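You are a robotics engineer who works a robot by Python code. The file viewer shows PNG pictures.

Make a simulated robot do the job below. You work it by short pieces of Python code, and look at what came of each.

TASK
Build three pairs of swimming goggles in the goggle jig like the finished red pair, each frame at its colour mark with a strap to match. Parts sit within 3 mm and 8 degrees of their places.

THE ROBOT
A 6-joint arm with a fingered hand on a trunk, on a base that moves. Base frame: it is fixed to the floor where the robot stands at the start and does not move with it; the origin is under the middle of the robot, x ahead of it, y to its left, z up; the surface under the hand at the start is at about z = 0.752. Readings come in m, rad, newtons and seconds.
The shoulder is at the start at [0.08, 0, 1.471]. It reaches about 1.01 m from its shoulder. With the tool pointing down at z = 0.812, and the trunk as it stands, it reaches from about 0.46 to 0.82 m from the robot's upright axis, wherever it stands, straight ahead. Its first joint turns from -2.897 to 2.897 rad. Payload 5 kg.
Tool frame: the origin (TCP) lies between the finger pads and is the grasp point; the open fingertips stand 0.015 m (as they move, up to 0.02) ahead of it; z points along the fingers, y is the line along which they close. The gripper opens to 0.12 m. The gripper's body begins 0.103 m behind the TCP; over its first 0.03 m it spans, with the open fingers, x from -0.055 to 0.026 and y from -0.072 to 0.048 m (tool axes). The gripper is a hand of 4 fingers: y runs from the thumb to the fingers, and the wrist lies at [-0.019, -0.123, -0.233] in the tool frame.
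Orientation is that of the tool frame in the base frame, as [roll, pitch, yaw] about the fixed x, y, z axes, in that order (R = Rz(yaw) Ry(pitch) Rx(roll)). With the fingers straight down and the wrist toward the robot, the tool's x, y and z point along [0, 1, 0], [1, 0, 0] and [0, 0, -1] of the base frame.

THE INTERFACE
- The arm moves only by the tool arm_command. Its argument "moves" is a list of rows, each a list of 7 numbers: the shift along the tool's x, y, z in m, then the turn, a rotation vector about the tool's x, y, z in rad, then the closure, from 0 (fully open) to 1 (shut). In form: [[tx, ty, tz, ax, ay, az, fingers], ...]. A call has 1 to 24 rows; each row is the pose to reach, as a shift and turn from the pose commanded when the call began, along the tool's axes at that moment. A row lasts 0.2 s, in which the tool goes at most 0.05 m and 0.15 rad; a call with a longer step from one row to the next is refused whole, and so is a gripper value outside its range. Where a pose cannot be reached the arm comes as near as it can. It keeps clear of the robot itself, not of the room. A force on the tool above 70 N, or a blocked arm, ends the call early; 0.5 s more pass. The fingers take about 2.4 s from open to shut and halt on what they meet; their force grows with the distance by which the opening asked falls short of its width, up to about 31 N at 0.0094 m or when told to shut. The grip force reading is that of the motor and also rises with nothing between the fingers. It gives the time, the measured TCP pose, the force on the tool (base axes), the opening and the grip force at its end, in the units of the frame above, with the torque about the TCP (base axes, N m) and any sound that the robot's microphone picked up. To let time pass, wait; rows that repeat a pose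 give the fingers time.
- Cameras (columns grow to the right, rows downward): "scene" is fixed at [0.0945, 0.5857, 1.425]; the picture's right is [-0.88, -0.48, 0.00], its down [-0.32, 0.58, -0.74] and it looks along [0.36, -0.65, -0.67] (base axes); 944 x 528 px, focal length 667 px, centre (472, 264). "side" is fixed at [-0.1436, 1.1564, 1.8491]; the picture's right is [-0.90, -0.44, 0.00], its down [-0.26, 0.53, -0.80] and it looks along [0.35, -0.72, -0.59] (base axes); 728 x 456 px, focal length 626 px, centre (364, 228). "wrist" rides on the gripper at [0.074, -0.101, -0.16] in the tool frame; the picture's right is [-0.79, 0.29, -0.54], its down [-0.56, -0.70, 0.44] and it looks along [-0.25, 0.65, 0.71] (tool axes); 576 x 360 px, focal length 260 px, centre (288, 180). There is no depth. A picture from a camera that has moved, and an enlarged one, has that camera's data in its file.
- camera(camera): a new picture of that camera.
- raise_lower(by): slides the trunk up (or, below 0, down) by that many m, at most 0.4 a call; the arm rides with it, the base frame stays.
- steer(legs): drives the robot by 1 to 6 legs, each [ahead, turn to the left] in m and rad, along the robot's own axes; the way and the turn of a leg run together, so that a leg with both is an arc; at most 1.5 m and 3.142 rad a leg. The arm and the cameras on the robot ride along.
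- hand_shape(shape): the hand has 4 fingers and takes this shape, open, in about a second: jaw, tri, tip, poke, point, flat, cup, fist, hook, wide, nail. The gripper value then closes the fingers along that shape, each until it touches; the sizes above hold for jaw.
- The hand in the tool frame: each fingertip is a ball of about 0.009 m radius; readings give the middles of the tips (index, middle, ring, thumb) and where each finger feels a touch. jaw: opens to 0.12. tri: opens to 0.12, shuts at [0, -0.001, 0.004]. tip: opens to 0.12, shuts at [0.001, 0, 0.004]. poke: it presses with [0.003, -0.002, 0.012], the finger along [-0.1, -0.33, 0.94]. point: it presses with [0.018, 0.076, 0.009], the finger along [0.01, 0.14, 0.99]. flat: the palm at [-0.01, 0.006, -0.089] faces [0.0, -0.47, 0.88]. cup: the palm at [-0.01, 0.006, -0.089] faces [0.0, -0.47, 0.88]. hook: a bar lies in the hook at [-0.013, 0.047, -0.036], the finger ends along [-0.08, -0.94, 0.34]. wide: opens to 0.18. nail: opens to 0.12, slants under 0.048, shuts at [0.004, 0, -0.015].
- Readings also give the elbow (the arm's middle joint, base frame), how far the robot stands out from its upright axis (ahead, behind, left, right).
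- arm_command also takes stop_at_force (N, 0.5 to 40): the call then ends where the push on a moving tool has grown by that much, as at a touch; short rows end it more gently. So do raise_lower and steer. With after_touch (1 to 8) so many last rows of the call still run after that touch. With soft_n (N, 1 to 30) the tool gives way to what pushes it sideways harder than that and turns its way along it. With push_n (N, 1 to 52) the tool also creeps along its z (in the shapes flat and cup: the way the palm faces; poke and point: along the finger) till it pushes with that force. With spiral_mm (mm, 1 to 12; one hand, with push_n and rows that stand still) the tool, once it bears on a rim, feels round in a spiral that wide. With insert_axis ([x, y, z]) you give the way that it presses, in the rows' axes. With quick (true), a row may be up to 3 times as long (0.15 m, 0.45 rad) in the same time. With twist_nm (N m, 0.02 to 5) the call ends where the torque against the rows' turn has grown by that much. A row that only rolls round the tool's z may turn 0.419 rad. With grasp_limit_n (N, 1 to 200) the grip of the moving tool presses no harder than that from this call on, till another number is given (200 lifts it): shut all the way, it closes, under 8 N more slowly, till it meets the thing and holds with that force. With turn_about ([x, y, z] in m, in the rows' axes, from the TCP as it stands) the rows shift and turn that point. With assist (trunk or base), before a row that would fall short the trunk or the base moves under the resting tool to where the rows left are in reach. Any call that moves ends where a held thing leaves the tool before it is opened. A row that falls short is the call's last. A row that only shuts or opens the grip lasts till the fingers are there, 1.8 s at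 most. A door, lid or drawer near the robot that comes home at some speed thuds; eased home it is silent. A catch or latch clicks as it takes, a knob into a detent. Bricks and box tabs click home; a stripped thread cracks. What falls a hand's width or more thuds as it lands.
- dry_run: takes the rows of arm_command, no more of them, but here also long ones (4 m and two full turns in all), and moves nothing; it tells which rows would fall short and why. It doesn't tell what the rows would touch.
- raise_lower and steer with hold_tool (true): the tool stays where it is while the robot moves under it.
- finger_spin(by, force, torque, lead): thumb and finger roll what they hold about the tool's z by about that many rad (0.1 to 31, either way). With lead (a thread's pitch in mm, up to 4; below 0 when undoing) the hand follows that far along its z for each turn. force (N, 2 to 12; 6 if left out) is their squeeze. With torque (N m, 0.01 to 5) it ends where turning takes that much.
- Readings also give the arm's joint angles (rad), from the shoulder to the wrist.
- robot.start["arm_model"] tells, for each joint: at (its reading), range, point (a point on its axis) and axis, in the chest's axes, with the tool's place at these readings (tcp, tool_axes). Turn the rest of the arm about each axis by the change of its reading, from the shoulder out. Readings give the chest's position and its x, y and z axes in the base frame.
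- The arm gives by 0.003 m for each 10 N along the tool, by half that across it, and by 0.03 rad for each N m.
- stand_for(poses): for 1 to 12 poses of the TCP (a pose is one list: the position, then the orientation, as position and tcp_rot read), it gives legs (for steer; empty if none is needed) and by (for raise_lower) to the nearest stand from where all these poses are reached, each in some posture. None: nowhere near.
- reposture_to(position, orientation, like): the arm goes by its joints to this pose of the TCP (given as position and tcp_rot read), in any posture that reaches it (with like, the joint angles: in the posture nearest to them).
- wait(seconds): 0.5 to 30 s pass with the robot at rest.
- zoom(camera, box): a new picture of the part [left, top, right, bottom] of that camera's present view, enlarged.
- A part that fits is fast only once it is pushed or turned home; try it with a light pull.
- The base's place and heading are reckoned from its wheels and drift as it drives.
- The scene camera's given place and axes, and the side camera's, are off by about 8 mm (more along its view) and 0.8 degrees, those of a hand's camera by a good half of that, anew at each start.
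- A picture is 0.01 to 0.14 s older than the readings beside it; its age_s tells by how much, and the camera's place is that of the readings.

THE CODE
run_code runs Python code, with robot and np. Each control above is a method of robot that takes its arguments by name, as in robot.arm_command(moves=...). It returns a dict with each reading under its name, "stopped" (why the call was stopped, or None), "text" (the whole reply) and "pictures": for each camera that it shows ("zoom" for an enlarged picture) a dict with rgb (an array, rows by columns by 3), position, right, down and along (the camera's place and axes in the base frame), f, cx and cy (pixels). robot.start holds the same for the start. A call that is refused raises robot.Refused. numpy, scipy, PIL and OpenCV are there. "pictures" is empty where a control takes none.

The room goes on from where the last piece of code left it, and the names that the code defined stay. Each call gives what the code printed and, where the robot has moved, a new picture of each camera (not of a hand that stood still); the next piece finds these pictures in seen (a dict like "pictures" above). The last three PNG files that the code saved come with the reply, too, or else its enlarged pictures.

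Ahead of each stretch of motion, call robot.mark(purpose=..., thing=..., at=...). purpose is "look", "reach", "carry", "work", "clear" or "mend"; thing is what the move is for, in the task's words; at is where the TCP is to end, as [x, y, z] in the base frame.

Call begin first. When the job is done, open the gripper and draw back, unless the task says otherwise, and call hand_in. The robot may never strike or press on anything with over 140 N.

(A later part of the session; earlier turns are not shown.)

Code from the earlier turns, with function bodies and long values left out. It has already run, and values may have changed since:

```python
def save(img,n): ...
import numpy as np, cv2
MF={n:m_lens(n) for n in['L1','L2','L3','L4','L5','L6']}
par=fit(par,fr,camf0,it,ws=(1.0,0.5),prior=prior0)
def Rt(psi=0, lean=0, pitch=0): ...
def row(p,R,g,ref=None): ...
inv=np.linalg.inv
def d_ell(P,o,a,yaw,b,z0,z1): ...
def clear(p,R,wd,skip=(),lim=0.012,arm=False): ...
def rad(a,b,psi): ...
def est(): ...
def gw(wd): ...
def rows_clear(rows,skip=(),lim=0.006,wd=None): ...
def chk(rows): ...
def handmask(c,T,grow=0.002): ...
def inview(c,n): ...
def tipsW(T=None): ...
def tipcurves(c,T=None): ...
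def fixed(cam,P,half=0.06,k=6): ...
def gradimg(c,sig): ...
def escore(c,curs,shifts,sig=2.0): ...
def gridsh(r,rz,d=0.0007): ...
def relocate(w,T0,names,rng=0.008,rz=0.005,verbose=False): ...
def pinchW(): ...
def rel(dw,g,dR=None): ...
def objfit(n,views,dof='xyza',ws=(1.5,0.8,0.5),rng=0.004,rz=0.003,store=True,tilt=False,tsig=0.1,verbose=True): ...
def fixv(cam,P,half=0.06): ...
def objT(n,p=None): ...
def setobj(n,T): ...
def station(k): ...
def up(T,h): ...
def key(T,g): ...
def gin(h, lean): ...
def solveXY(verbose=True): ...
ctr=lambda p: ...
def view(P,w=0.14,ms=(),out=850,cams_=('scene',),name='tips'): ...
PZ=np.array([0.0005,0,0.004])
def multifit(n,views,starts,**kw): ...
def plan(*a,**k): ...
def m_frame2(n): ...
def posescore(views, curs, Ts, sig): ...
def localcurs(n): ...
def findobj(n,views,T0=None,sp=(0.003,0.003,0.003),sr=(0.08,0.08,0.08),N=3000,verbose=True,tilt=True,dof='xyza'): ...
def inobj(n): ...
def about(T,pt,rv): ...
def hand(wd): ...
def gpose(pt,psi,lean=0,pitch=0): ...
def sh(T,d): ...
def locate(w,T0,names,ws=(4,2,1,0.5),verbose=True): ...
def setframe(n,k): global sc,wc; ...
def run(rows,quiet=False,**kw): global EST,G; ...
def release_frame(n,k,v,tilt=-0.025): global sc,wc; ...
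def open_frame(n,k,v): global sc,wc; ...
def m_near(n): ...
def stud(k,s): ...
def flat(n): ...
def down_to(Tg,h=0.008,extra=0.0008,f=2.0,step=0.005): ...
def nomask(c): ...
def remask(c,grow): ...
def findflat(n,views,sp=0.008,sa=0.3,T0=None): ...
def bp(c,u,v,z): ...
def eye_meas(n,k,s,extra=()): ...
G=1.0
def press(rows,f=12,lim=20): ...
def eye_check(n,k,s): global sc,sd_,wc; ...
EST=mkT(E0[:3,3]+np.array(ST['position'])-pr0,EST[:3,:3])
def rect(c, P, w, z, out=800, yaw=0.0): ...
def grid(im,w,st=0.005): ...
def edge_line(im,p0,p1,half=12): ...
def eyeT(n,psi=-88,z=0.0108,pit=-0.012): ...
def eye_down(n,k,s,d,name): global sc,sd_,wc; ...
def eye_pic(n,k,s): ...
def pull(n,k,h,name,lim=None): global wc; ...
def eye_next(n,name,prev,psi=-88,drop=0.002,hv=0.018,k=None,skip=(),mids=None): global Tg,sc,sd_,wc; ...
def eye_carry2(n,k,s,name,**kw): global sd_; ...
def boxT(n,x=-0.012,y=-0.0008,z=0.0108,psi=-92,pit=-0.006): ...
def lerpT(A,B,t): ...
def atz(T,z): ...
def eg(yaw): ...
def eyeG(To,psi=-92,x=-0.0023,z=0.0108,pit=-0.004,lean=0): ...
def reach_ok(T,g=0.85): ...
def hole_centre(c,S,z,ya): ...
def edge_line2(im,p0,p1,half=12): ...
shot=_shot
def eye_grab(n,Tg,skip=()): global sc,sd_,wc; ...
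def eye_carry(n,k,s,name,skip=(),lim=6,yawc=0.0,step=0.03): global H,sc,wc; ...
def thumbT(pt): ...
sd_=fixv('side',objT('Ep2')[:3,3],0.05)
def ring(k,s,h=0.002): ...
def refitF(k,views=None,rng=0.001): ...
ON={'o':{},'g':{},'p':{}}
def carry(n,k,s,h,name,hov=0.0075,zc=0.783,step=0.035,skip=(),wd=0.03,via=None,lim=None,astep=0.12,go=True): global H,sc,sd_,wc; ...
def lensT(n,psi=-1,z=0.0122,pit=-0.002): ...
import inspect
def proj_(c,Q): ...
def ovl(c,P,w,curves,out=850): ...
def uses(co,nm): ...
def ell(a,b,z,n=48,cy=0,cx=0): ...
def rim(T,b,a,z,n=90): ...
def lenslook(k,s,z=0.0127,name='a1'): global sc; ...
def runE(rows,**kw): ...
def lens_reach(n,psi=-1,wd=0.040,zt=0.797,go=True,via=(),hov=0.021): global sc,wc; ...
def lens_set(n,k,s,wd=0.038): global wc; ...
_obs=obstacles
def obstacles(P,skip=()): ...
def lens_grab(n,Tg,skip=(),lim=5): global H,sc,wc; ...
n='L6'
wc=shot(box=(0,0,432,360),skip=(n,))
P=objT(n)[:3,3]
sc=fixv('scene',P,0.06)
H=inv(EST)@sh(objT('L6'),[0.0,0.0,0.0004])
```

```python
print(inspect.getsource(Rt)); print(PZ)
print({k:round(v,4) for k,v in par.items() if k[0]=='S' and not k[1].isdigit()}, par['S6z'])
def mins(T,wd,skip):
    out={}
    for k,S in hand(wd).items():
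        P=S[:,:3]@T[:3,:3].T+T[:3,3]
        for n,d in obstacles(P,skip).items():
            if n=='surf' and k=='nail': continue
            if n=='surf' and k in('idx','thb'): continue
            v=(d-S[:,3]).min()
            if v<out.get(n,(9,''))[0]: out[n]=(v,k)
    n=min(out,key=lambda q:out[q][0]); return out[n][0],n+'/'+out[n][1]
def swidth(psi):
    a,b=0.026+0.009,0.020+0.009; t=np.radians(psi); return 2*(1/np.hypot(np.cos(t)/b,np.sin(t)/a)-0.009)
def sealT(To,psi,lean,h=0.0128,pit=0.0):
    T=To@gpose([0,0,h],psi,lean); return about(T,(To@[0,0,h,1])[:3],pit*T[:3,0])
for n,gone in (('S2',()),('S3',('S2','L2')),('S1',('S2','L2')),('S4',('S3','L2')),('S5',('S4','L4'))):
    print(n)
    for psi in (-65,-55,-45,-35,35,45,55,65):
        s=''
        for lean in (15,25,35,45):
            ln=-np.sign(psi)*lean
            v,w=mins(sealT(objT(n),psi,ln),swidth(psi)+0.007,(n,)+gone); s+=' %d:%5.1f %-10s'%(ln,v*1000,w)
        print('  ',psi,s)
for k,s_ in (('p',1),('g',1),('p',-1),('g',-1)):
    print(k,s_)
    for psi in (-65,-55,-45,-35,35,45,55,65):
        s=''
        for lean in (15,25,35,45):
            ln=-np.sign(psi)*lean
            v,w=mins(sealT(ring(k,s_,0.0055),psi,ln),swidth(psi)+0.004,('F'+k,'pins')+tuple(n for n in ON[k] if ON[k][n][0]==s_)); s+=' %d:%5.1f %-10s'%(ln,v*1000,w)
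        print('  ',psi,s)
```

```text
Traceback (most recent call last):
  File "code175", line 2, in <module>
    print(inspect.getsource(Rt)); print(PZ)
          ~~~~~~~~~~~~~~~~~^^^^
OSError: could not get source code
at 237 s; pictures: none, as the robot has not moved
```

```python
print(np.round(Rt(0,20,0),3),PZ)
print({k:round(v,4) for k,v in par.items() if k[0]=='S' and not k[1].isdigit()}, par['S6z'])
def mins(T,wd,skip):
    out={}
    for k,S in hand(wd).items():
        P=S[:,:3]@T[:3,:3].T+T[:3,3]
        for n,d in obstacles(P,skip).items():
            if n=='pins' and 'pins' in skip: continue
            if n=='surf' and k in('idx','thb','nail'): continue
            v=(d-S[:,3]).min()
            if v<out.get(n,(9,''))[0]: out[n]=(v,k)
    n=min(out,key=lambda q:out[q][0]); return out[n][0],n+'/'+out[n][1]
def swidth(psi):
    a,b=0.026+0.009,0.020+0.009; t=np.radians(psi); return 2*(1/np.hypot(np.cos(t)/b,np.sin(t)/a)-0.009)
def sealT(To,psi,lean,h=0.0128,pit=0.0):
    T=To@gpose([0,0,h],psi,lean); return about(T,(To@[0,0,h,1])[:3],pit*T[:3,0])
for n,gone in (('S2',()),('S3',('S2','L2')),('S1',('S2','L2')),('S4',('S3','L2')),('S5',('S4','L4'))):
    print(n)
    for psi in (-65,-55,-45,-35,35,45,55,65):
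        s=''
        for lean in (15,25,35,45):
            ln=-np.sign(psi)*lean
            v,w=mins(sealT(objT(n),psi,ln),swidth(psi)+0.007,(n,)+gone); s+=' %d:%5.1f %-10s'%(ln,v*1000,w)
        print('  ',psi,s)
for k,s_ in (('p',1),('g',1),('p',-1),('g',-1)):
    print(k,s_)
    for psi in (-65,-55,-45,-35,35,45,55,65):
        s=''
        for lean in (15,25,35,45):
            ln=-np.sign(psi)*lean
            v,w=mins(sealT(ring(k,s_,0.0055),psi,ln),swidth(psi)+0.004,('F'+k,'pins')+tuple(n for n in ON[k] if ON[k][n][0]==s_)); s+=' %d:%5.1f %-10s'%(ln,v*1000,w)
        print('  ',psi,s)
```

```text
[[ 0.     1.     0.   ]
 [ 0.94   0.     0.342]
 [ 0.342  0.    -0.94 ]] [0.0005 0.     0.004 ]
{'Sa': np.float64(0.0285), 'Sb': np.float64(0.0225), 'Sh': np.float64(0.0149), 'Sh2': np.float64(0.015), 'Sa0': np.float64(0.026), 'Sb0': np.float64(0.02), 'Sr1rx': -0.0007, 'Sr1ry': 0.0007, 'Sr1a': 0.0148, 'Sr1x': 0.433, 'Sr1y': -0.3772, 'Sr1z': 0.7612, 'Sr2rx': -0.0011, 'Sr2ry': 0.0017, 'Sr2a': 0.0122, 'Sr2x': 0.4332, 'Sr2y': -0.4434, 'Sr2z': 0.761} 0.7553378168450448
S2
   -65  15:-19.7 board/cam  25: -1.1 S3/idx     35: -2.4 S3/idx     45: -4.2 S3/idx    
   -55  15:-11.7 board/cam  25:  4.4 S3/idx     35: -0.5 S3/rng     45: -9.4 S3/rng    
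   -45  15: -3.3 wall/idx   25:  1.9 wall/idx   35: -0.5 S3/rng     45:-10.8 S3/rng    
   -35  15: -9.2 wall/idx   25: -5.1 wall/idx   35: -1.2 wall/idx   45:-10.8 S3/rng    
   35  -15:-15.9 wall/rng   -25: -9.9 wall/rng   -35: -3.6 wall/rng   -45: -0.4 L2/thb    
   45  -15:-14.9 wall/rng   -25: -7.6 wall/rng   -35:  0.0 wall/rng   -45:  2.3 L2/thb    
   55  -15:-12.5 wall/rng   -25: -4.2 wall/rng   -35:  4.5 wall/rng   -45:  1.7 S1/idx    
   65  -15: -8.8 wall/rng   -25: -0.2 S3/thb     -35: -0.2 S3/thb     -45: -2.1 S1/idx    
S3
   -65  15: -2.2 S4/idx     25: -3.3 S4/idx     35: -4.6 S4/idx     45: -5.9 S4/idx    
   -55  15:  3.4 S4/idx     25:  1.8 S4/idx     35: -0.3 S4/idx     45: -2.7 S4/rng    
   -45  15:  0.6 wall/idx   25:  6.1 wall/idx   35: -0.5 S4/rng     45:-10.8 S4/rng    
   -35  15: -5.9 wall/idx   25: -1.2 wall/idx   35: -0.5 S4/rng     45:-10.8 S4/rng    
   35  -15:-16.0 wall/rng   -25:-10.8 wall/rng   -35: -5.4 wall/rng   -45:  0.2 wall/rng  
   45  -15:-15.8 wall/rng   -25: -9.3 wall/rng   -35: -2.4 wall/rng   -45:  4.0 wall/idx  
   55  -15:-14.2 wall/rng   -25: -6.5 wall/rng   -35:  1.6 wall/rng   -45:  6.9 S4/nail   
   65  -15:-11.3 wall/rng   -25: -2.7 wall/rng   -35:  2.3 S4/thb     -45:  2.3 S4/thb    
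S1
   -65  15:-28.0 board/cam  25: -4.3 board/cam  35:  7.0 board/thb  45:  4.7 surf/rng  
   -55  15:-14.6 board/cam  25: 10.2 board/cam  35: 13.9 board/thb  45:  4.7 surf/rng  
   -45  15:  1.5 board/cam  25: 14.2 wall/idx   35: 15.0 surf/rng   45:  4.7 surf/rng  
   -35  15:  2.7 wall/idx   25:  7.0 wall/idx   35: 11.1 wall/idx   45:  4.7 surf/rng  
   35  -15:-12.1 board/palm -25:-18.7 board/palm -35:-20.8 board/palm -45:-20.8 board/palm
   45  -15:-11.8 board/palm -25:-18.0 board/palm -35:-19.4 board/palm -45:-20.8 board/palm
   55  -15:-10.0 board/palm -25:-18.0 board/palm -35:-18.0 board/palm -45:-19.4 board/palm
   65  -15:-11.0 board/idx  -25:-13.4 board/palm -35:-18.0 board/palm -45:-18.0 board/palm
S4
   -65  15:  0.3 S5/idx     25: -1.0 S5/idx     35: -2.4 S5/idx     45: -4.2 S5/idx    
   -55  15:  3.1 wall/idx   25:  4.5 S5/idx     35: -0.5 S5/rng     45: -9.5 S5/rng    
   -45  15: -3.8 wall/idx   25:  1.4 wall/idx   35: -0.5 S5/rng     45:-10.8 S5/rng    
   -35  15: -9.7 wall/idx   25: -5.5 wall/idx   35: -1.7 wall/idx   45:-10.8 S5/rng    
   35  -15:-16.3 wall/rng   -25:-10.2 wall/rng   -35: -3.9 wall/rng   -45:  1.1 L4/thb    
   45  -15:-15.2 wall/rng   -25: -8.0 wall/rng   -35: -0.3 wall/rng   -45:  4.7 L4/thb    
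   55  -15:-12.8 wall/rng   -25: -4.5 wall/rng   -35:  4.2 wall/rng   -45:  4.6 S5/nail   
   65  -15: -9.1 wall/rng   -25: -0.2 S5/thb     -35: -0.3 S5/thb     -45: -0.3 S5/thb    
S5
   -65  15: 15.7 wall/idx   25: 16.9 wall/nail  35: 15.0 surf/rng   45:  4.7 surf/rng  
   -55  15:  7.5 wall/idx   25: 11.6 wall/idx   35: 10.8 wall/nail  45:  4.7 surf/rng  
   -45  15:  0.1 wall/idx   25:  5.7 wall/idx   35:  6.8 wall/idx   45:  4.7 surf/rng  
   -35  15: -6.4 wall/idx   25: -1.6 wall/idx   35:  2.0 wall/idx   45:  2.9 wall/idx  
   35  -15:-16.4 wall/rng   -25:-11.2 wall/rng   -35: -5.8 wall/rng   -45: -0.2 wall/rng  
   45  -15:-16.2 wall/rng   -25: -9.7 wall/rng   -35: -2.8 wall/rng   -45:  3.6 wall/idx  
   55  -15:-14.6 wall/rng   -25: -6.9 wall/rng   -35:  1.2 wall/rng   -45:  7.0 wall/nail 
   65  -15:-11.7 wall/rng   -25: -3.1 wall/rng   -35:  6.0 wall/rng   -45: 11.2 wall/nail 
p 1
   -65  15: -5.2 Ep1/thb    25: -5.3 Ep1/thb    35: -5.3 Ep1/thb    45: -5.3 Ep1/thb   
   -55  15: -2.7 Ep1/thb    25: -2.8 Ep1/thb    35: -3.0 Ep1/thb    45: -3.1 Ep1/thb   
   -45  15:  2.5 Ep1/thb    25:  2.3 Ep1/nail   35:  1.4 Ep1/nail   45: -2.8 L3/rng    
   -35  15:  7.9 Ep1/thb    25:  7.7 Ep1/thb    35:  7.4 Ep1/nail   45: -2.8 L3/rng    
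   35  -15: 17.4 Ep1/idx    -25: 16.8 Ep1/idx    -35: 15.7 Ep1/idx    -45: 12.7 board/idx 
   45  -15: 12.5 Ep1/idx    -25: 12.0 Ep1/idx    -35: 11.1 Ep1/idx    -45:  9.8 Ep1/idx   
   55  -15:  7.3 Ep1/idx    -25:  7.1 Ep1/idx    -35:  6.5 Ep1/idx    -45:  5.5 Ep1/idx   
   65  -15:  2.1 Ep1/idx    -25:  2.2 Ep1/idx    -35:  2.1 Ep1/idx    -45:  1.4 Ep1/idx   
g 1
   -65  15: -5.2 Eg1/thb    25: -5.3 Eg1/thb    35: -5.3 Eg1/thb    45: -5.3 Eg1/thb   
   -55  15: -3.0 Eg1/thb    25: -3.2 Eg1/thb    35: -3.3 Eg1/thb    45: -3.4 Eg1/thb   
   -45  15:  2.0 Eg1/thb    25:  1.9 Eg1/thb    35:  1.2 Eg1/nail   45:  1.5 Eg1/nail  
   -35  15:  7.4 Eg1/thb    25:  7.3 Eg1/thb    35:  7.1 Eg1/nail   45:  6.7 Eg1/nail  
   35  -15: 17.4 Eg1/idx    -25: 16.8 Eg1/idx    -35: 15.7 Eg1/idx    -45: 14.2 Eg1/idx   
   45  -15: 12.5 Eg1/idx    -25: 12.0 Eg1/idx    -35: 11.1 Eg1/idx    -45:  9.8 Eg1/idx   
   55  -15:  7.3 Eg1/idx    -25:  7.1 Eg1/idx    -35:  6.5 Eg1/idx    -45:  5.5 Eg1/idx   
   65  -15:  2.1 Eg1/idx    -25:  2.2 Eg1/idx    -35:  2.1 Eg1/idx    -45:  1.4 Eg1/idx   
p -1
   -65  15:  1.1 Ep2/idx    25:  1.2 Ep2/idx    35:  1.3 Ep2/idx    45:  1.0 Ep2/idx   
   -55  15:  6.4 Ep2/idx    25:  6.5 Ep2/idx    35:  6.0 Ep2/idx    45:  5.4 Ep2/idx   
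   -45  15: 11.6 Ep2/idx    25: 11.5 Ep2/idx    35: 10.9 Ep2/idx    45:  6.1 Eg1/rng   
   -35  15: 16.5 Ep2/idx    25: 16.4 Ep2/idx    35: 12.8 Eg1/rng    45:  4.7 Eg1/rng   
   35  -15:  6.3 Ep2/thb    -25:  6.3 Ep2/thb    -35:  6.3 Ep2/thb    -45:  6.2 Ep2/nail  
   45  -15:  1.1 Ep2/thb    -25:  1.1 Ep2/thb    -35:  0.7 Ep2/nail   -45:  1.2 Ep2/thb   
   55  -15: -3.6 Ep2/thb    -25: -3.6 Ep2/thb    -35: -3.5 Ep2/thb    -45: -3.4 Ep2/thb   
   65  -15: -5.0 Ep2/thb    -25: -4.8 Ep2/thb    -35: -4.7 Ep2/thb    -45: -4.6 Ep2/thb   
g -1
   -65  15:  1.1 Eg2/idx    25:  1.2 Eg2/idx    35:  1.3 Eg2/idx    45:  1.0 Eg2/idx   
   -55  15:  6.4 Eg2/idx    25:  6.5 Eg2/idx    35:  6.0 Eg2/idx    45:  5.4 Eg2/idx   
   -45  15: 11.6 Eg2/idx    25: 11.5 Eg2/idx    35: 10.9 Eg2/idx    45:  4.4 Eo1/rng   
   -35  15: 16.5 Eg2/idx    25: 16.4 Eg2/idx    35: 12.0 Eo1/rng    45:  3.4 Eo1/rng   
   35  -15:  5.7 Eg2/thb    -25:  5.7 Eg2/thb    -35:  5.7 Eg2/thb    -45:  5.7 Eg2/thb   
   45  -15:  0.5 Eg2/thb    -25:  0.6 Eg2/thb    -35:  0.6 Eg2/thb    -45:  0.6 Eg2/thb   
   55  -15: -3.9 Eg2/thb    -25: -3.9 Eg2/thb    -35: -3.8 Eg2/thb    -45: -3.7 Eg2/thb   
   65  -15: -5.0 Eg2/thb    -25: -4.8 Eg2/thb    -35: -4.7 Eg2/thb    -45: -4.6 Eg2/thb
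at 237 s; pictures: none, as the robot has not moved
```

```python
import itertools,functools
def allc(T,wd,skip):
    out={}
    for k,S in hand(wd).items():
        P=S[:,:3]@T[:3,:3].T+T[:3,3]
        for n,d in obstacles(P,skip).items():
            if n=='pins' or (n=='surf' and k in('idx','thb','nail')): continue
            out[n]=min(out.get(n,9),(d-S[:,3]).min())
    return out
RINGS=[(k,s) for k in 'pgo' for s in (1,-1)]
def ringc(T,wd,kk,ss):
    out=allc(T,wd,tuple(n for n in MF if n[0] in 'LS' and n not in('Sr1','Sr2'))+('F'+kk,)); base=min(out.values()); o={}
    S=np.vstack(list(hand(wd).values())); P=S[:,:3]@T[:3,:3].T+T[:3,3]
    for k,s in RINGS:
        if (k,s)==(kk,ss): continue
        c=ring(k,s,0)[:3,3]
        o[(k,s)]=((d_ell(P,c,0.0225,0,0.0165,0,0.013)-S[:,3]).min(),(np.minimum(d_ell(P,c,0.026,0,0.02,0,0.0215),d_ell(P,c,0.0285,0,0.0225,0.0195,0.0215))-S[:,3]).min())
    return base,o
POS=[(0,0)]+[(p,-np.sign(p)*l) for p in (-60,-55,-50,-45,-40,-35,-30,45,50,55,60) for l in (20,25,30,35,40,43)]
GC={(n,q):allc(sealT(objT(n),*q),swidth(q[0])+0.009,(n,)) for n in ['S%d'%i for i in range(1,7)] for q in POS}
RC={(r_,q):ringc(sealT(ring(*r_,0.0055),*q),swidth(q[0])+0.005,*r_) for r_ in RINGS for q in POS}
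@functools.lru_cache(None)
def best(n,r_,gone,lens,seal):
    b=(-9,None)
    for q in POS:
        v=min(x for k,x in GC[n,q].items() if k not in gone and k not in('L1','L3','L5','L6'))
        base,o=RC[r_,q]; v=min([v,base]+[o[x][0] for x in lens if x!=r_]+[o[x][1] for x in seal])
        v=min(v,0.008)-abs(q[1])*1e-5
        if v>b[0]: b=(v,q)
    return b
res=[]
def dfs(gone,lens,seal,pos,psi,cost,mn,seq):
    if len(seal)==6: res.append((mn,cost,seq)); return
    key_=(gone,lens,seal,tuple(np.round(pos,3)),psi)
    for m_,c_ in seenS.get(key_,[]):
        if m_>=mn-1e-9 and c_<=cost+1e-9: return
    seenS.setdefault(key_,[]).append((mn,cost))
    for n in ['S%d'%i for i in range(1,7)]+['L2','L4']:
        if n in gone: continue
        if n=='L2' and 'S2' not in gone or n=='L4' and 'S4' not in gone: continue
        for r_ in RINGS:
            if n[0]=='L':
                if r_ in lens: continue
                v,q=0.008,(0,0)
            else:
                if r_ not in lens or r_ in seal: continue
                v,q=best(n,r_,gone,lens,seal)
                if v<0.0028: continue
            a=objT(n)[:2,3]; b=ring(*r_,0)[:2,3]
            c=max(np.linalg.norm(a-pos),abs(q[0]-psi)/200)+np.linalg.norm(a-b)
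            dfs(gone|{n},lens|{r_} if n[0]=='L' else lens,seal|{r_} if n[0]=='S' else seal,b,q[0],cost+c,min(mn,v),seq+[(n,r_[0]+('L' if r_[1]>0 else 'R'),(int(q[0]),int(q[1])),round(v*1000,1))])
seenS={}
dfs(frozenset(),frozenset({('p',1),('p',-1),('g',1),('o',-1)}),frozenset(),EST[:2,3],14,0,9,[])
res.sort(key=lambda t:(-round(t[0],4),t[1])); print(len(res)); last=99
for m_,c_,s_ in res:
    if c_<last-0.02: print('%.1f %.2f'%(m_*1000,c_),[(a,b,c,float(d)) for a,b,c,d in s_]); last=c_
```

```text
4516
5.4 3.51 [('S3', 'oR', (-45, 25), 5.4), ('S2', 'pR', (-50, 30), 5.7), ('S1', 'pL', (-35, 25), 6.6), ('L2', 'gR', (0, 0), 8.0), ('S4', 'gL', (50, -43), 6.6), ('L4', 'oL', (0, 0), 8.0), ('S6', 'oL', (0, 0), 8.0), ('S5', 'gR', (-50, 25), 7.8)]
5.2 3.49 [('S3', 'pR', (-45, 25), 5.4), ('S1', 'pL', (-35, 25), 6.6), ('S4', 'oR', (-55, 20), 5.2), ('L4', 'gR', (0, 0), 8.0), ('S2', 'gL', (55, -40), 5.9), ('L2', 'oL', (0, 0), 8.0), ('S6', 'oL', (0, 0), 8.0), ('S5', 'gR', (-50, 25), 7.8)]
5.1 3.30 [('S2', 'pL', (50, -40), 5.1), ('L2', 'gR', (0, 0), 8.0), ('S3', 'pR', (-45, 25), 5.4), ('S1', 'gL', (-35, 30), 7.0), ('S4', 'gR', (-55, 20), 5.2), ('S5', 'oR', (-50, 25), 7.8), ('L4', 'oL', (0, 0), 8.0), ('S6', 'oL', (0, 0), 8.0)]
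4.1 3.19 [('S4', 'oR', (-55, 20), 5.2), ('L4', 'gR', (0, 0), 8.0), ('S3', 'gL', (-40, 35), 4.1), ('S5', 'gR', (-50, 25), 7.8), ('S2', 'pR', (-50, 30), 5.7), ('S1', 'pL', (-35, 25), 6.6), ('L2', 'oL', (0, 0), 8.0), ('S6', 'oL', (0, 0), 8.0)]
3.7 3.12 [('S5', 'gL', (-40, 35), 3.7), ('S2', 'pR', (-50, 25), 4.8), ('S1', 'pL', (-35, 25), 6.6), ('L2', 'gR', (0, 0), 8.0), ('S3', 'gR', (-45, 25), 5.4), ('S4', 'oR', (-55, 25), 6.4), ('L4', 'oL', (0, 0), 8.0), ('S6', 'oL', (0, 0), 8.0)]
at 237 s; pictures: none, as the robot has not moved
```

```python
res=[]
for r_ in (('g',1),('p',1),('o',-1)):
    seenS={}
    a=objT('S6')[:2,3]; b=ring(*r_,0)[:2,3]
    dfs(frozenset({'S6'}),frozenset({('p',1),('p',-1),('g',1),('o',-1)}),frozenset({r_}),b,0,np.linalg.norm(a-EST[:2,3])+np.linalg.norm(a-b),9,[('S6',r_,(0,0),8)])
res.sort(key=lambda t:(-round(t[0],4),t[1])); print(len(res)); last=99
for m_,c_,s_ in res:
    if c_<last-0.02: print('%.1f %.2f'%(m_*1000,c_),[(a,b,c,float(d)) for a,b,c,d in s_]); last=c_
```

```text
1650
5.4 3.61 [('S6', ('o', -1), (0, 0), 8.0), ('S3', 'pR', (-45, 25), 5.4), ('S1', 'pL', (-35, 25), 6.6), ('S2', 'gL', (55, -40), 5.9), ('L2', 'oL', (0, 0), 8.0), ('S4', 'oL', (50, -43), 6.3), ('L4', 'gR', (0, 0), 8.0), ('S5', 'gR', (-50, 25), 7.8)]
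5.1 3.51 [('S6', ('o', -1), (0, 0), 8.0), ('S4', 'pR', (-55, 20), 5.2), ('S1', 'pL', (-35, 25), 6.6), ('L4', 'oL', (0, 0), 8.0), ('S5', 'gL', (55, -43), 5.5), ('S2', 'oL', (50, -40), 5.1), ('L2', 'gR', (0, 0), 8.0), ('S3', 'gR', (-50, 25), 7.8)]
4.8 3.29 [('S6', ('o', -1), (0, 0), 8.0), ('S2', 'pR', (-50, 25), 4.8), ('S1', 'pL', (-35, 25), 6.6), ('L2', 'oL', (0, 0), 8.0), ('S3', 'gL', (55, -43), 5.5), ('S4', 'oL', (50, -43), 6.3), ('L4', 'gR', (0, 0), 8.0), ('S5', 'gR', (-50, 25), 7.8)]
3.7 3.27 [('S6', ('o', -1), (0, 0), 8.0), ('S5', 'gL', (-40, 35), 3.7), ('S2', 'pR', (-50, 25), 4.8), ('S1', 'pL', (-35, 25), 6.6), ('L2', 'gR', (0, 0), 8.0), ('S4', 'gR', (-55, 20), 5.6), ('L4', 'oL', (0, 0), 8.0), ('S3', 'oL', (50, -43), 4.7)]
3.5 3.23 [('S6', ('o', -1), (0, 0), 8.0), ('S3', 'gL', (-40, 30), 3.5), ('S2', 'pR', (-50, 30), 5.7), ('S1', 'pL', (-35, 25), 6.6), ('L2', 'oL', (0, 0), 8.0), ('S4', 'oL', (50, -43), 6.3), ('L4', 'gR', (0, 0), 8.0), ('S5', 'gR', (-50, 25), 7.8)]
at 237 s; pictures: none, as the robot has not moved
```

```python
last=99
for m_,c_,s_ in res:
    if s_[0][1]!=('o',-1) and c_<last-0.02: print('%.1f %.2f'%(m_*1000,c_),[(a,b,c,float(d)) for a,b,c,d in s_]); last=c_
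for nm,To,q in [('S2',objT('S2'),(-50,25)),('S2',objT('S2'),(52,-40)),('S1',objT('S1'),(-35,25)),('S3',objT('S3'),(55,-43)),('S3',objT('S3'),(-45,25)),('S4',objT('S4'),(50,-43)),('S4',objT('S4'),(-55,20)),('S5',objT('S5'),(-50,25)),
   ('pR',ring('p',-1,.0055),(-50,25)),('pL',ring('p',1,.0055),(-35,25)),('pL',ring('p',1,.0055),(52,-40)),('gL',ring('g',1,.0055),(55,-43)),('oL',ring('o',1,.0055),(50,-43)),('oL',ring('o',1,.0055),(-35,25)),('gR',ring('g',-1,.0055),(-50,25)),('oR',ring('o',-1,.0055),(-50,25))]:
    t=robot.dry_run(moves=[[float(v) for v in row(*key(sealT(To,*q),0.6),est())]])['text']
    print(nm,q,t[:330].replace('\n',' '))
```

```text
5.4 3.62 [('S6', ('g', 1), (0, 0), 8.0), ('S3', 'oR', (-45, 25), 5.4), ('S2', 'pR', (-50, 30), 5.7), ('S1', 'pL', (-35, 25), 6.6), ('L2', 'oL', (0, 0), 8.0), ('S4', 'oL', (50, -43), 6.3), ('L4', 'gR', (0, 0), 8.0), ('S5', 'gR', (-50, 25), 7.8)]
4.7 3.42 [('S6', ('g', 1), (0, 0), 8.0), ('S2', 'pR', (-50, 25), 4.8), ('S1', 'pL', (-35, 25), 6.6), ('L2', 'gR', (0, 0), 8.0), ('S4', 'gR', (-55, 20), 5.2), ('S5', 'oR', (-50, 25), 7.8), ('L4', 'oL', (0, 0), 8.0), ('S3', 'oL', (50, -43), 4.7)]
4.4 3.34 [('S6', ('g', 1), (0, 0), 8.0), ('S2', 'pR', (-50, 25), 4.8), ('S1', 'pL', (-35, 25), 6.6), ('L2', 'gR', (0, 0), 8.0), ('S3', 'gR', (-45, 25), 5.4), ('S4', 'oR', (-55, 20), 5.2), ('L4', 'oL', (0, 0), 8.0), ('S5', 'oL', (55, -40), 4.4)]
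S2 (-50, 25) every row is in reach fingertips at the last pose, as now bent (base frame): [[0.619, 0.126, 0.766], [0.569, 0.126, 0.818], [0.548, 0.114, 0.816], [0.578, 0.17, 0.768]]
S2 (52, -40) every row is in reach fingertips at the last pose, as now bent (base frame): [[0.617, 0.172, 0.766], [0.571, 0.163, 0.821], [0.577, 0.152, 0.842], [0.58, 0.124, 0.767]]
S1 (-35, 25) every row is in reach fingertips at the last pose, as now bent (base frame): [[0.613, 0.202, 0.765], [0.564, 0.191, 0.818], [0.547, 0.174, 0.816], [0.563, 0.235, 0.767]]
S3 (55, -43) every row is in reach fingertips at the last pose, as now bent (base frame): [[0.618, 0.102, 0.766], [0.569, 0.097, 0.82], [0.574, 0.086, 0.841], [0.579, 0.056, 0.767]]
S3 (-45, 25) every row is in reach fingertips at the last pose, as now bent (base frame): [[0.619, 0.057, 0.766], [0.568, 0.057, 0.818], [0.548, 0.046, 0.816], [0.578, 0.101, 0.768]]
S4 (50, -43) every row is in reach fingertips at the last pose, as now bent (base frame): [[0.617, 0.033, 0.766], [0.569, 0.027, 0.82], [0.574, 0.017, 0.841], [0.58, -0.013, 0.767]]
S4 (-55, 20) every row is in reach fingertips at the last pose, as now bent (base frame): [[0.617, -0.014, 0.766], [0.571, -0.006, 0.821], [0.549, -0.017, 0.821], [0.58, 0.034, 0.768]]
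S5 (-50, 25) every row is in reach fingertips at the last pose, as now bent (base frame): [[0.617, -0.083, 0.766], [0.567, -0.078, 0.818], [0.545, -0.088, 0.816], [0.58, -0.035, 0.768]]
pR (-50, 25) every row is in reach fingertips at the last pose, as now bent (base frame): [[0.465, 0.101, 0.775], [0.415, 0.104, 0.827], [0.394, 0.092, 0.825], [0.426, 0.147, 0.777]]
pL (-35, 25) every row is in reach fingertips at the last pose, as now bent (base frame): [[0.47, 0.173, 0.775], [0.421, 0.162, 0.827], [0.403, 0.146, 0.825], [0.421, 0.207, 0.777]]
pL (52, -40) every row is in reach fingertips at the last pose, as now bent (base frame): [[0.464, 0.213, 0.775], [0.418, 0.206, 0.831], [0.424, 0.195, 0.851], [0.426, 0.167, 0.776]]
gL (55, -43) every row is in reach fingertips at the last pose, as now bent (base frame): [[0.463, 0.024, 0.776], [0.414, 0.015, 0.829], [0.42, 0.005, 0.85], [0.427, -0.025, 0.776]]
oL (50, -43) every row is in reach fingertips at the last pose, as now bent (base frame): [[0.467, -0.168, 0.776], [0.418, -0.171, 0.829], [0.423, -0.181, 0.85], [0.426, -0.212, 0.777]]
oL (-35, 25) every row is in reach fingertips at the last pose, as now bent (base frame): [[0.471, -0.208, 0.775], [0.422, -0.217, 0.828], [0.404, -0.233, 0.826], [0.423, -0.172, 0.777]]
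gR (-50, 25) every row is in reach fingertips at the last pose, as now bent (base frame): [[0.465, -0.089, 0.775], [0.415, -0.087, 0.827], [0.394, -0.099, 0.825], [0.426, -0.044, 0.777]]
oR (-50, 25) every row is in reach fingertips at the last pose, as now bent (base frame): [[0.464, -0.279, 0.776], [0.414, -0.276, 0.828], [0.393, -0.287, 0.826], [0.427, -0.233, 0.778]]
at 237 s; pictures: scene, wrist, side
```

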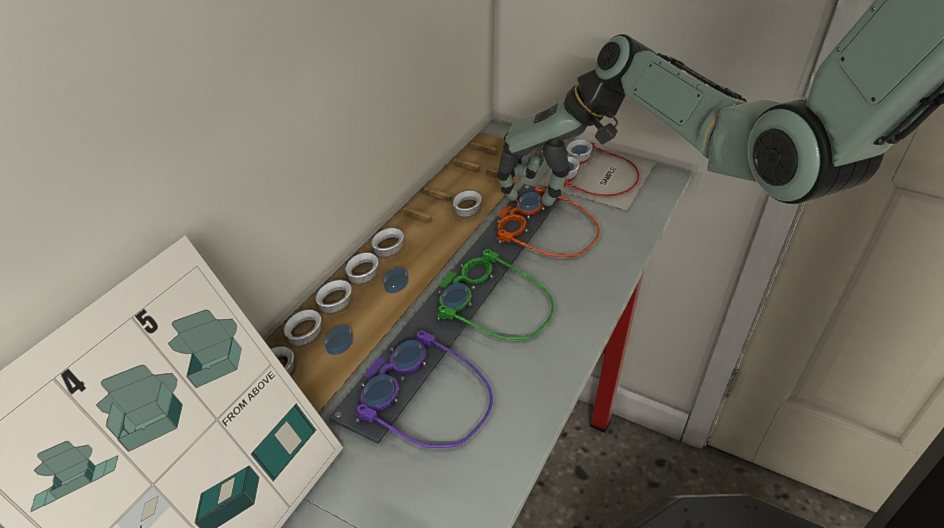

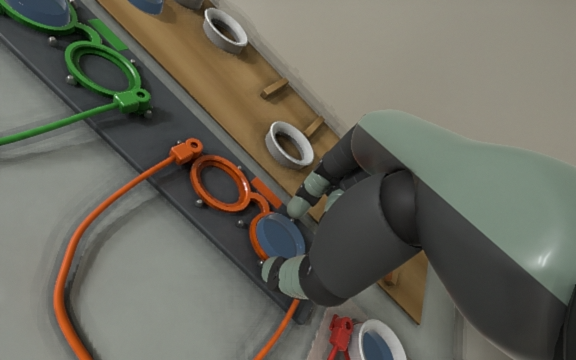

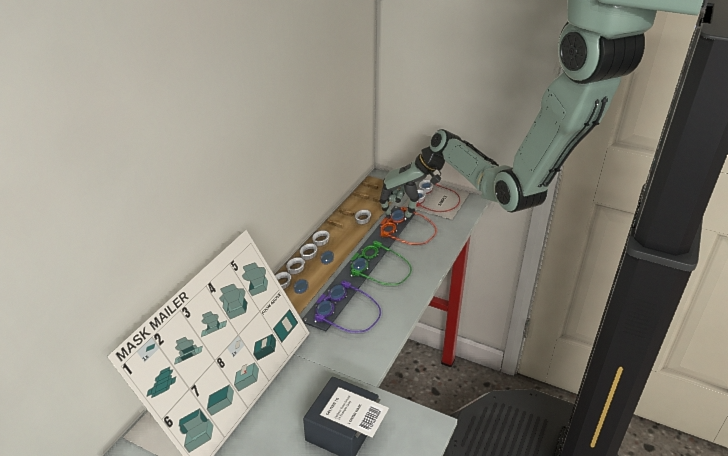

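```python
Pc=np.array([0.565,-0.205,0.76]); c1=fixv('scene',Pc,0.11); ims=[]
objfit('S6',[wc,c1],rng=0.001,rz=0,ws=(0.8,0.5),dof='xya')
for c,z in ((c1,0.7558),(c1,0.7645),(wc,0.7645)):
    ims.append(grid(rect(c,Pc,0.16,z,out=560),0.16,0.01))
save(np.hstack(ims),'a1')
P=objT('S6')[:3,3]; view(P,0.09,[MF['S6']],cams_=(c1,))
```

```text
S6 n 123 mad 0.026 inl 1.00 x=0.5404(-0.0,sd0.0) y=-0.2077(-0.0,sd0.0) a=0.0355(-3.8,sd4.6)
at 237 s; pictures: a1.png, tips.png
```

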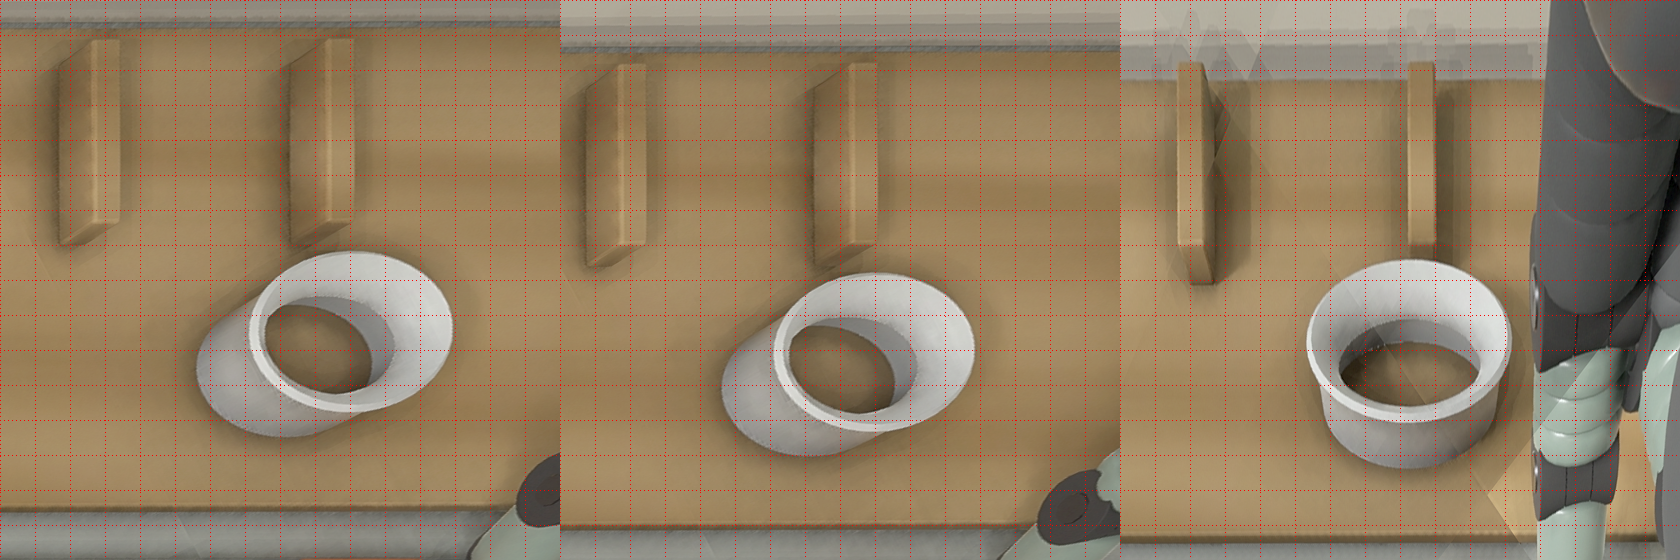

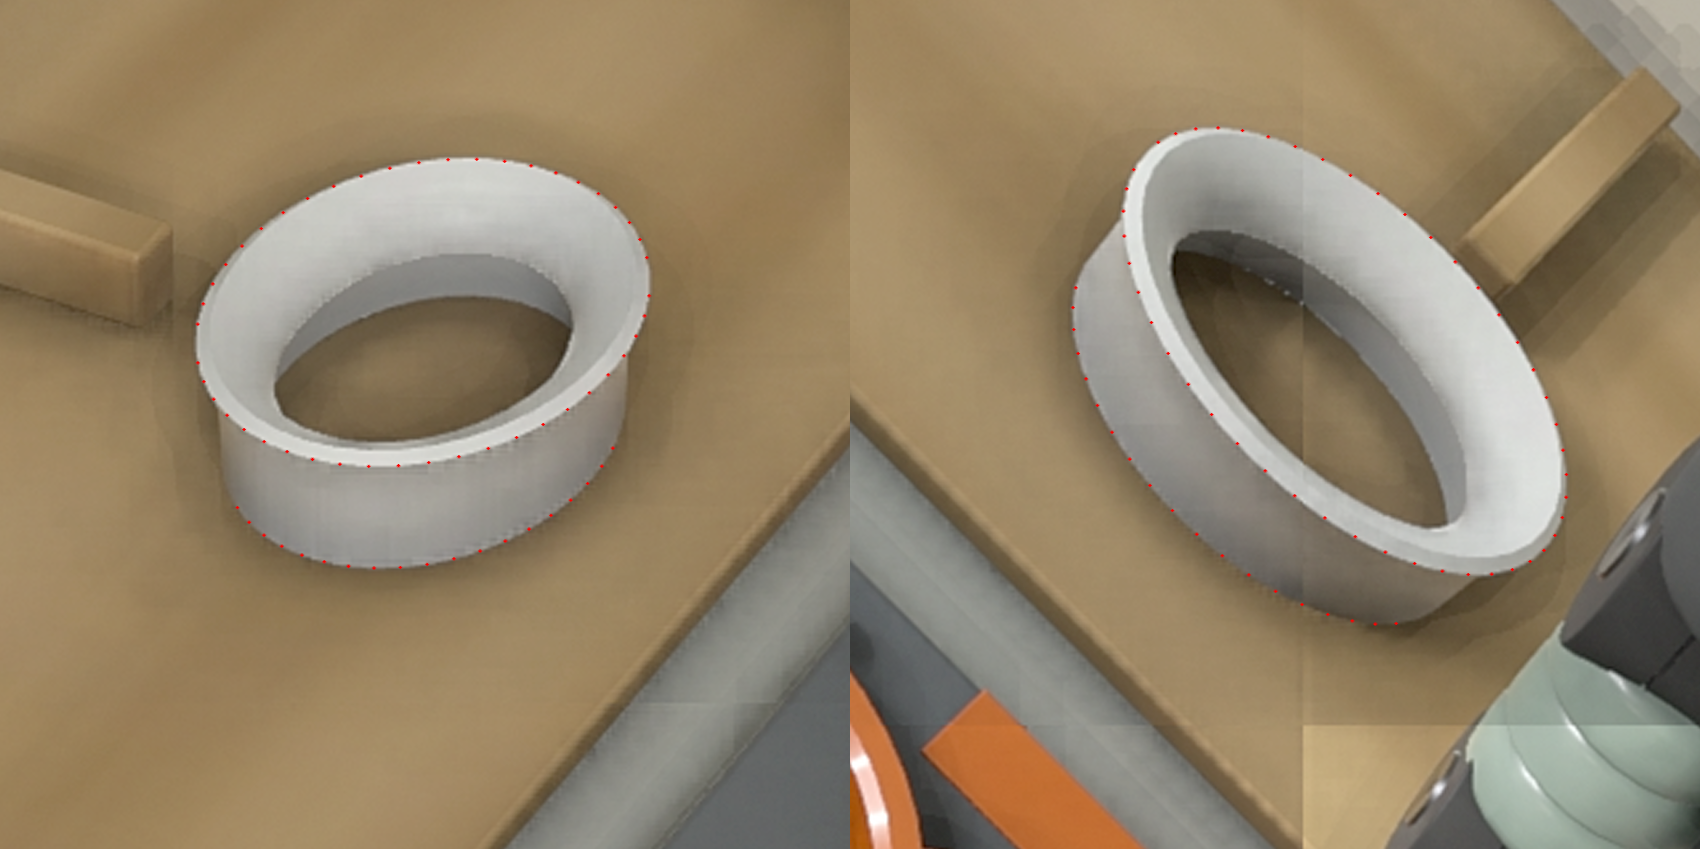

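```python
def obstacles(P,skip=()):
    D=_obs(P,skip); ds=[]
    for y0 in (-0.146,-0.2113):
        q=np.abs(P-[0.6015,y0,0.7558])-[0.0265,0.004,0.0087]; ds.append(np.linalg.norm(np.maximum(q,0),axis=1)+np.minimum(q.max(1),0))
    D['riser']=np.min(ds,0); return D
def pz(T,z): return up(T,z-(T[:3,:3]@PZ+T[:3,3])[2])
def seal_reach(n,psi,lean,extra=0.010,zt=0.802,go=True,via=(),hov=0.021,h=0.0128,back=(0,0),step=0.035,astep=0.12,pit=0.0):
    global wc,sc,TG
    Tg=sealT(objT(n),psi,lean,h,pit); Th=sh(up(Tg,hov),[back[0],back[1],0]); wd=swidth(psi)+extra; g=gw(wd); d=np.linalg.norm((Th[:3,3]-EST[:3,3])[:2])
    zp=pinchW()[2]
    keys=[key(pz(EST,max(zp+0.002,zt-0.004)),G),key(pz(lerpT(EST,Th,min(0.1,0.015/d)),max(zt,zp)),G)]+[key(T,g) for T in via]+[key(pz(lerpT(EST,Th,1-min(0.1,0.015/d)),zt-0.004),g),key(Th,g)]
    rows=plan(keys,step=step,astep=astep,rnd=0.005); ok=chk(rows); print(len(rows),ok,'wd %.4f'%wd); rows_clear(rows,lim=0.006)
    print('at grasp:',clear(Tg[:3,3],Tg[:3,:3],wd,skip=(n,),lim=0.009))
    TG=(psi,lean,h,pit)
    if not(ok and go): return
    robot.mark(purpose='reach',thing='seal',at=[float(v) for v in Tg[:3,3]])
    r=run(rows); wc=shot(box=(0,0,432,360),skip=(n,))
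    if r['stopped']: return
    P=objT(n)[:3,3]; sc=fixv('scene',P,0.07)
    objfit(n,[wc,sc],rng=0.001,rz=0,ws=(0.8,0.5),dof='xya'); inobj(n)
    view(P,0.11,[MF[n]],cams_=(sc,))
seal_reach('S6',22,0)
```

```text
6 True wd 0.0513
at grasp: surf/nail:0.8 riser/idx:5.0
t 238.8 p [0.5376, -0.2074, 0.7915] rot [3.139, 0.001, 1.985] F [0.0, 0.4, 1.0] T [-0.02, 0.01, -0.01] w 0.0497 ff 0.1 stop None
    fingertips: [[0.0002, 0.0338, 0.0047], [-0.0114, -0.0037, -0.0559], [-0.0325, -0.0084, -0.0652], [-0.0001, -0.0361, 0.0027]]
    joints allow a turn about the tool's z of: [2.443, -0.524]
shot n 411 mad 0.051 inl 0.97 sd [0.1 0.1 0.1 0.4 0.4 0.1] | vs reading [ 2.4 -0.5  1.5] [ 0.7 -0.8 -1. ] | vs expected [-0.7  0.3 -0.1] [ 0.8 -3.6 -6.3]
S6 n 99 mad 0.026 inl 1.00 x=0.5405(+0.0,sd0.0) y=-0.2077(-0.0,sd0.0) a=0.0376(+2.0,sd5.2)
 tips in S6 [[30.9, 12.5, 33.1], [-34.0, -13.4, 34.9]]
at 239 s; pictures: scene, wrist, side, tips.png
```

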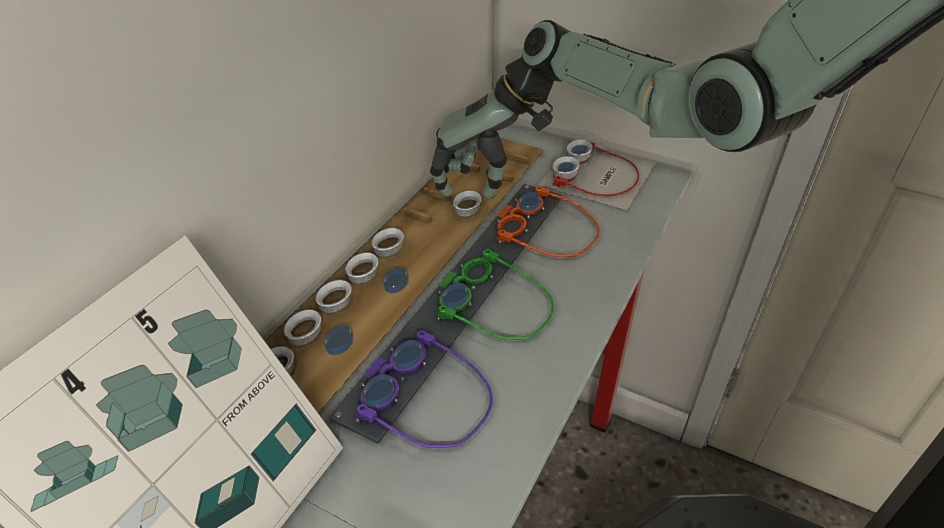

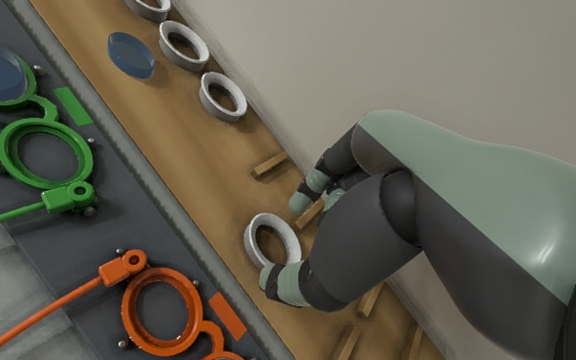

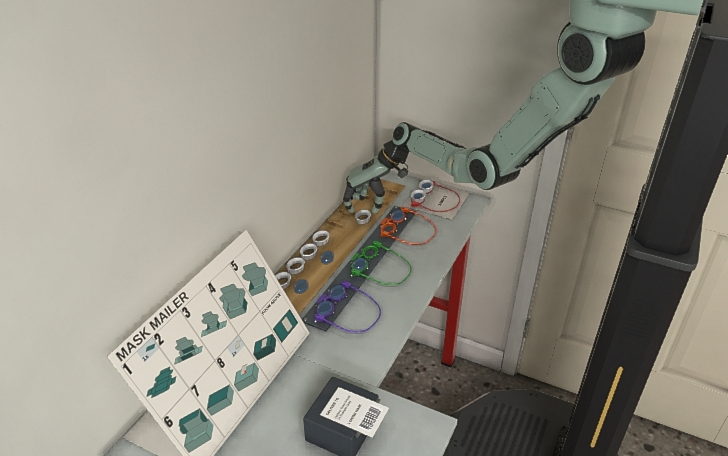

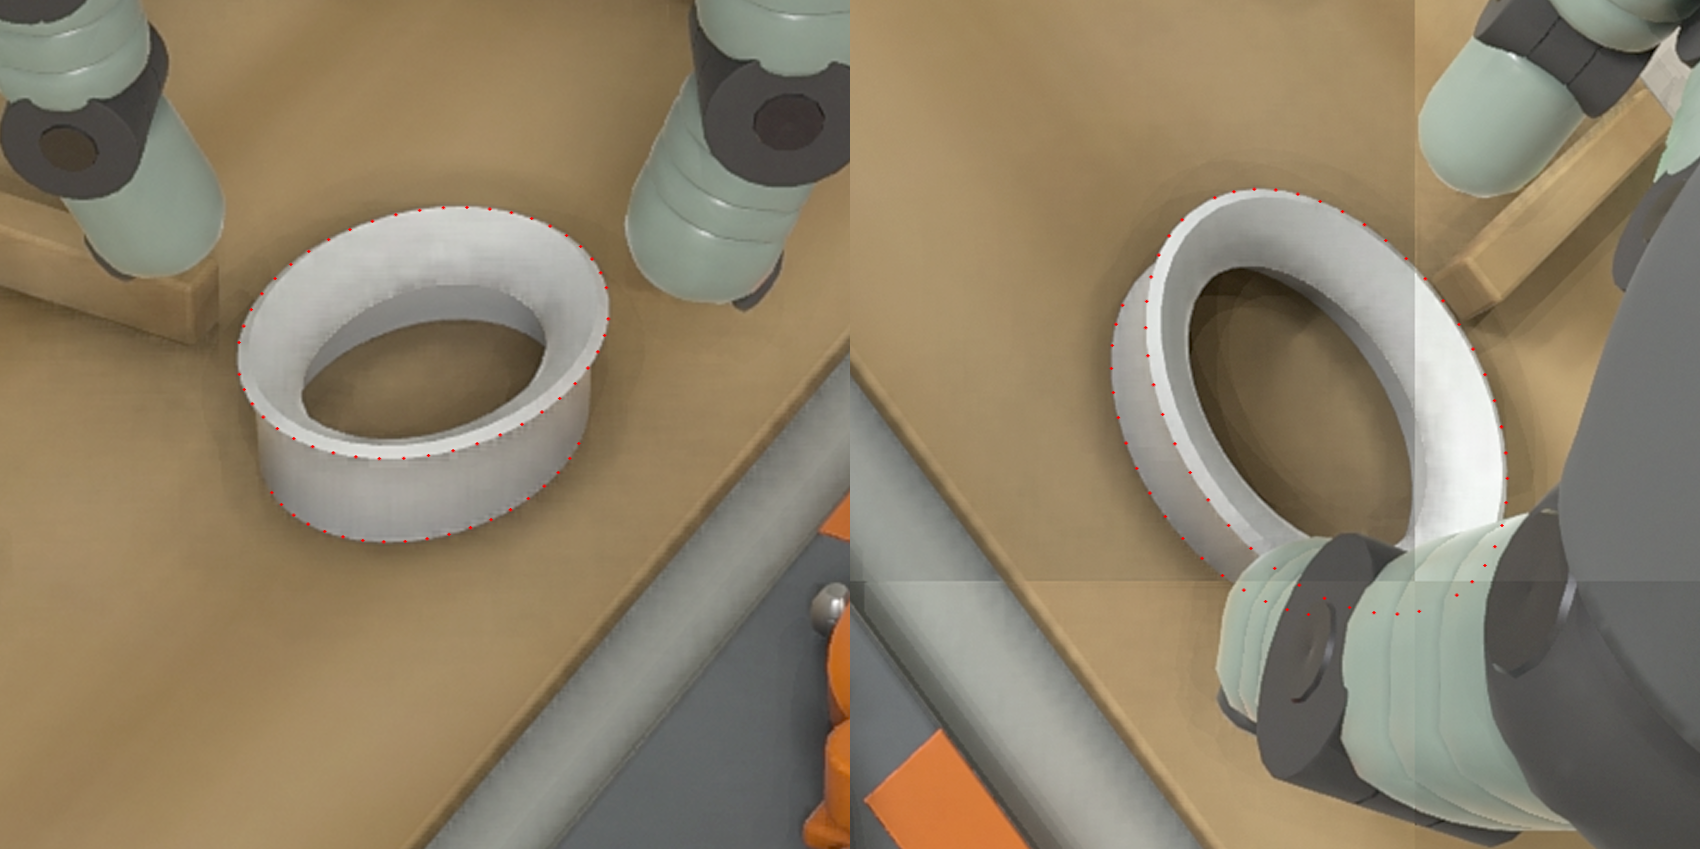

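```python
def seal_grab(n,dy=0.0,dz=0.0,lim=7,skip=()):
    global wc,sc,sd_,H
    Tg=sealT(objT(n),*TG); Tg=sh(up(Tg,dz),dy*Tg[:3,1]); P=objT(n)[:3,3]
    r=down_to(Tg,h=0.0135,extra=0.0,f=2.5,step=0.006)
    if r['stopped']:
        wc=shot(box=(0,0,432,360),skip=(n,)+skip); inobj(n)
        if pinchW()[2]-P[2]>0.0145:
            sc=fixv('scene',P,0.07); view(P,0.1,[MF[n]]+tipcurves(wc),cams_=(sc,)); print('NOT CLOSED'); return False
    r=runE([rel([0,0,0],1.0)],grasp_limit_n=lim)
    if r['finger_force']<lim*0.6: r=runE([rel([0,0,0],1.0)]*2)
    wc=shot(box=(0,0,432,360),skip=(n,)+skip)
    sc=fixv('scene',P,0.07); sd_=fixv('side',P,0.07)
    findobj(n,[wc,sc,sd_],sp=(0.0015,0.0015,0.0003),sr=(0.02,0.02,0.08))
    inobj(n); H=inv(EST)@objT(n)
    view(P,0.1,[MF[n]]+tipcurves(wc),cams_=(sc,)); return True
seal_grab('S6',dy=0.0008,dz=0.0003)
```

```text
t 240.2 p [0.54, -0.2073, 0.7715] rot [3.138, -0.001, 1.993] F [-0.8, -0.4, 0.4] T [0.03, 0.0, -0.05] w 0.0497 ff 0.1 stop None
    fingertips: [[0.0002, 0.0338, 0.0047], [-0.0114, -0.0037, -0.0559], [-0.0325, -0.0084, -0.0652], [-0.0001, -0.0361, 0.0027]]
    joints allow a turn about the tool's z of: [2.269, -0.349]
t 241.5 p [0.5399, -0.2073, 0.7717] rot [3.138, -0.001, 1.993] F [-0.2, -0.8, -0.2] T [-0.01, 0.0, 0.0] w 0.0376 ff 7.0 stop None
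    mean force: [0.1, -0.09, 0.09]
    fingertips: [[0.0002, 0.0292, 0.0047], [-0.0116, -0.0043, -0.0635], [-0.0329, -0.0084, -0.0712], [-0.0004, -0.0296, 0.004]]
    touch: [[0.0014, 0.0221, 0.0045], -, -, [0.0011, -0.0214, 0.0044]]
    joints allow a turn about the tool's z of: [2.269, -0.349]
shot n 387 mad 0.054 inl 0.94 sd [0.1 0.1 0.1 0.4 0.4 0.1] | vs reading [ 1.3 -1.   1.8] [-2.3 -1.7 -1.6] | vs expected [-0.1 -0.5  0.9] [ 0.1 -4.5 -1. ]
S6 n 135 mad 0.028 inl 0.99 pos [ 0.5412 -0.2073  0.7553] yaw 0.050 tilt -0.002 0.003 | moved [0.7 0.5 0. ] sd [0.  0.1 0.  6.2 1.3 2.4]
 tips in S6 [[27.1, 9.7, 13.7], [-27.5, -12.2, 13.9]] touch [20.   8.2 13.8] touch [-20.4  -7.8  13.6]
at 242 s; pictures: scene, wrist, side, tips.png
```

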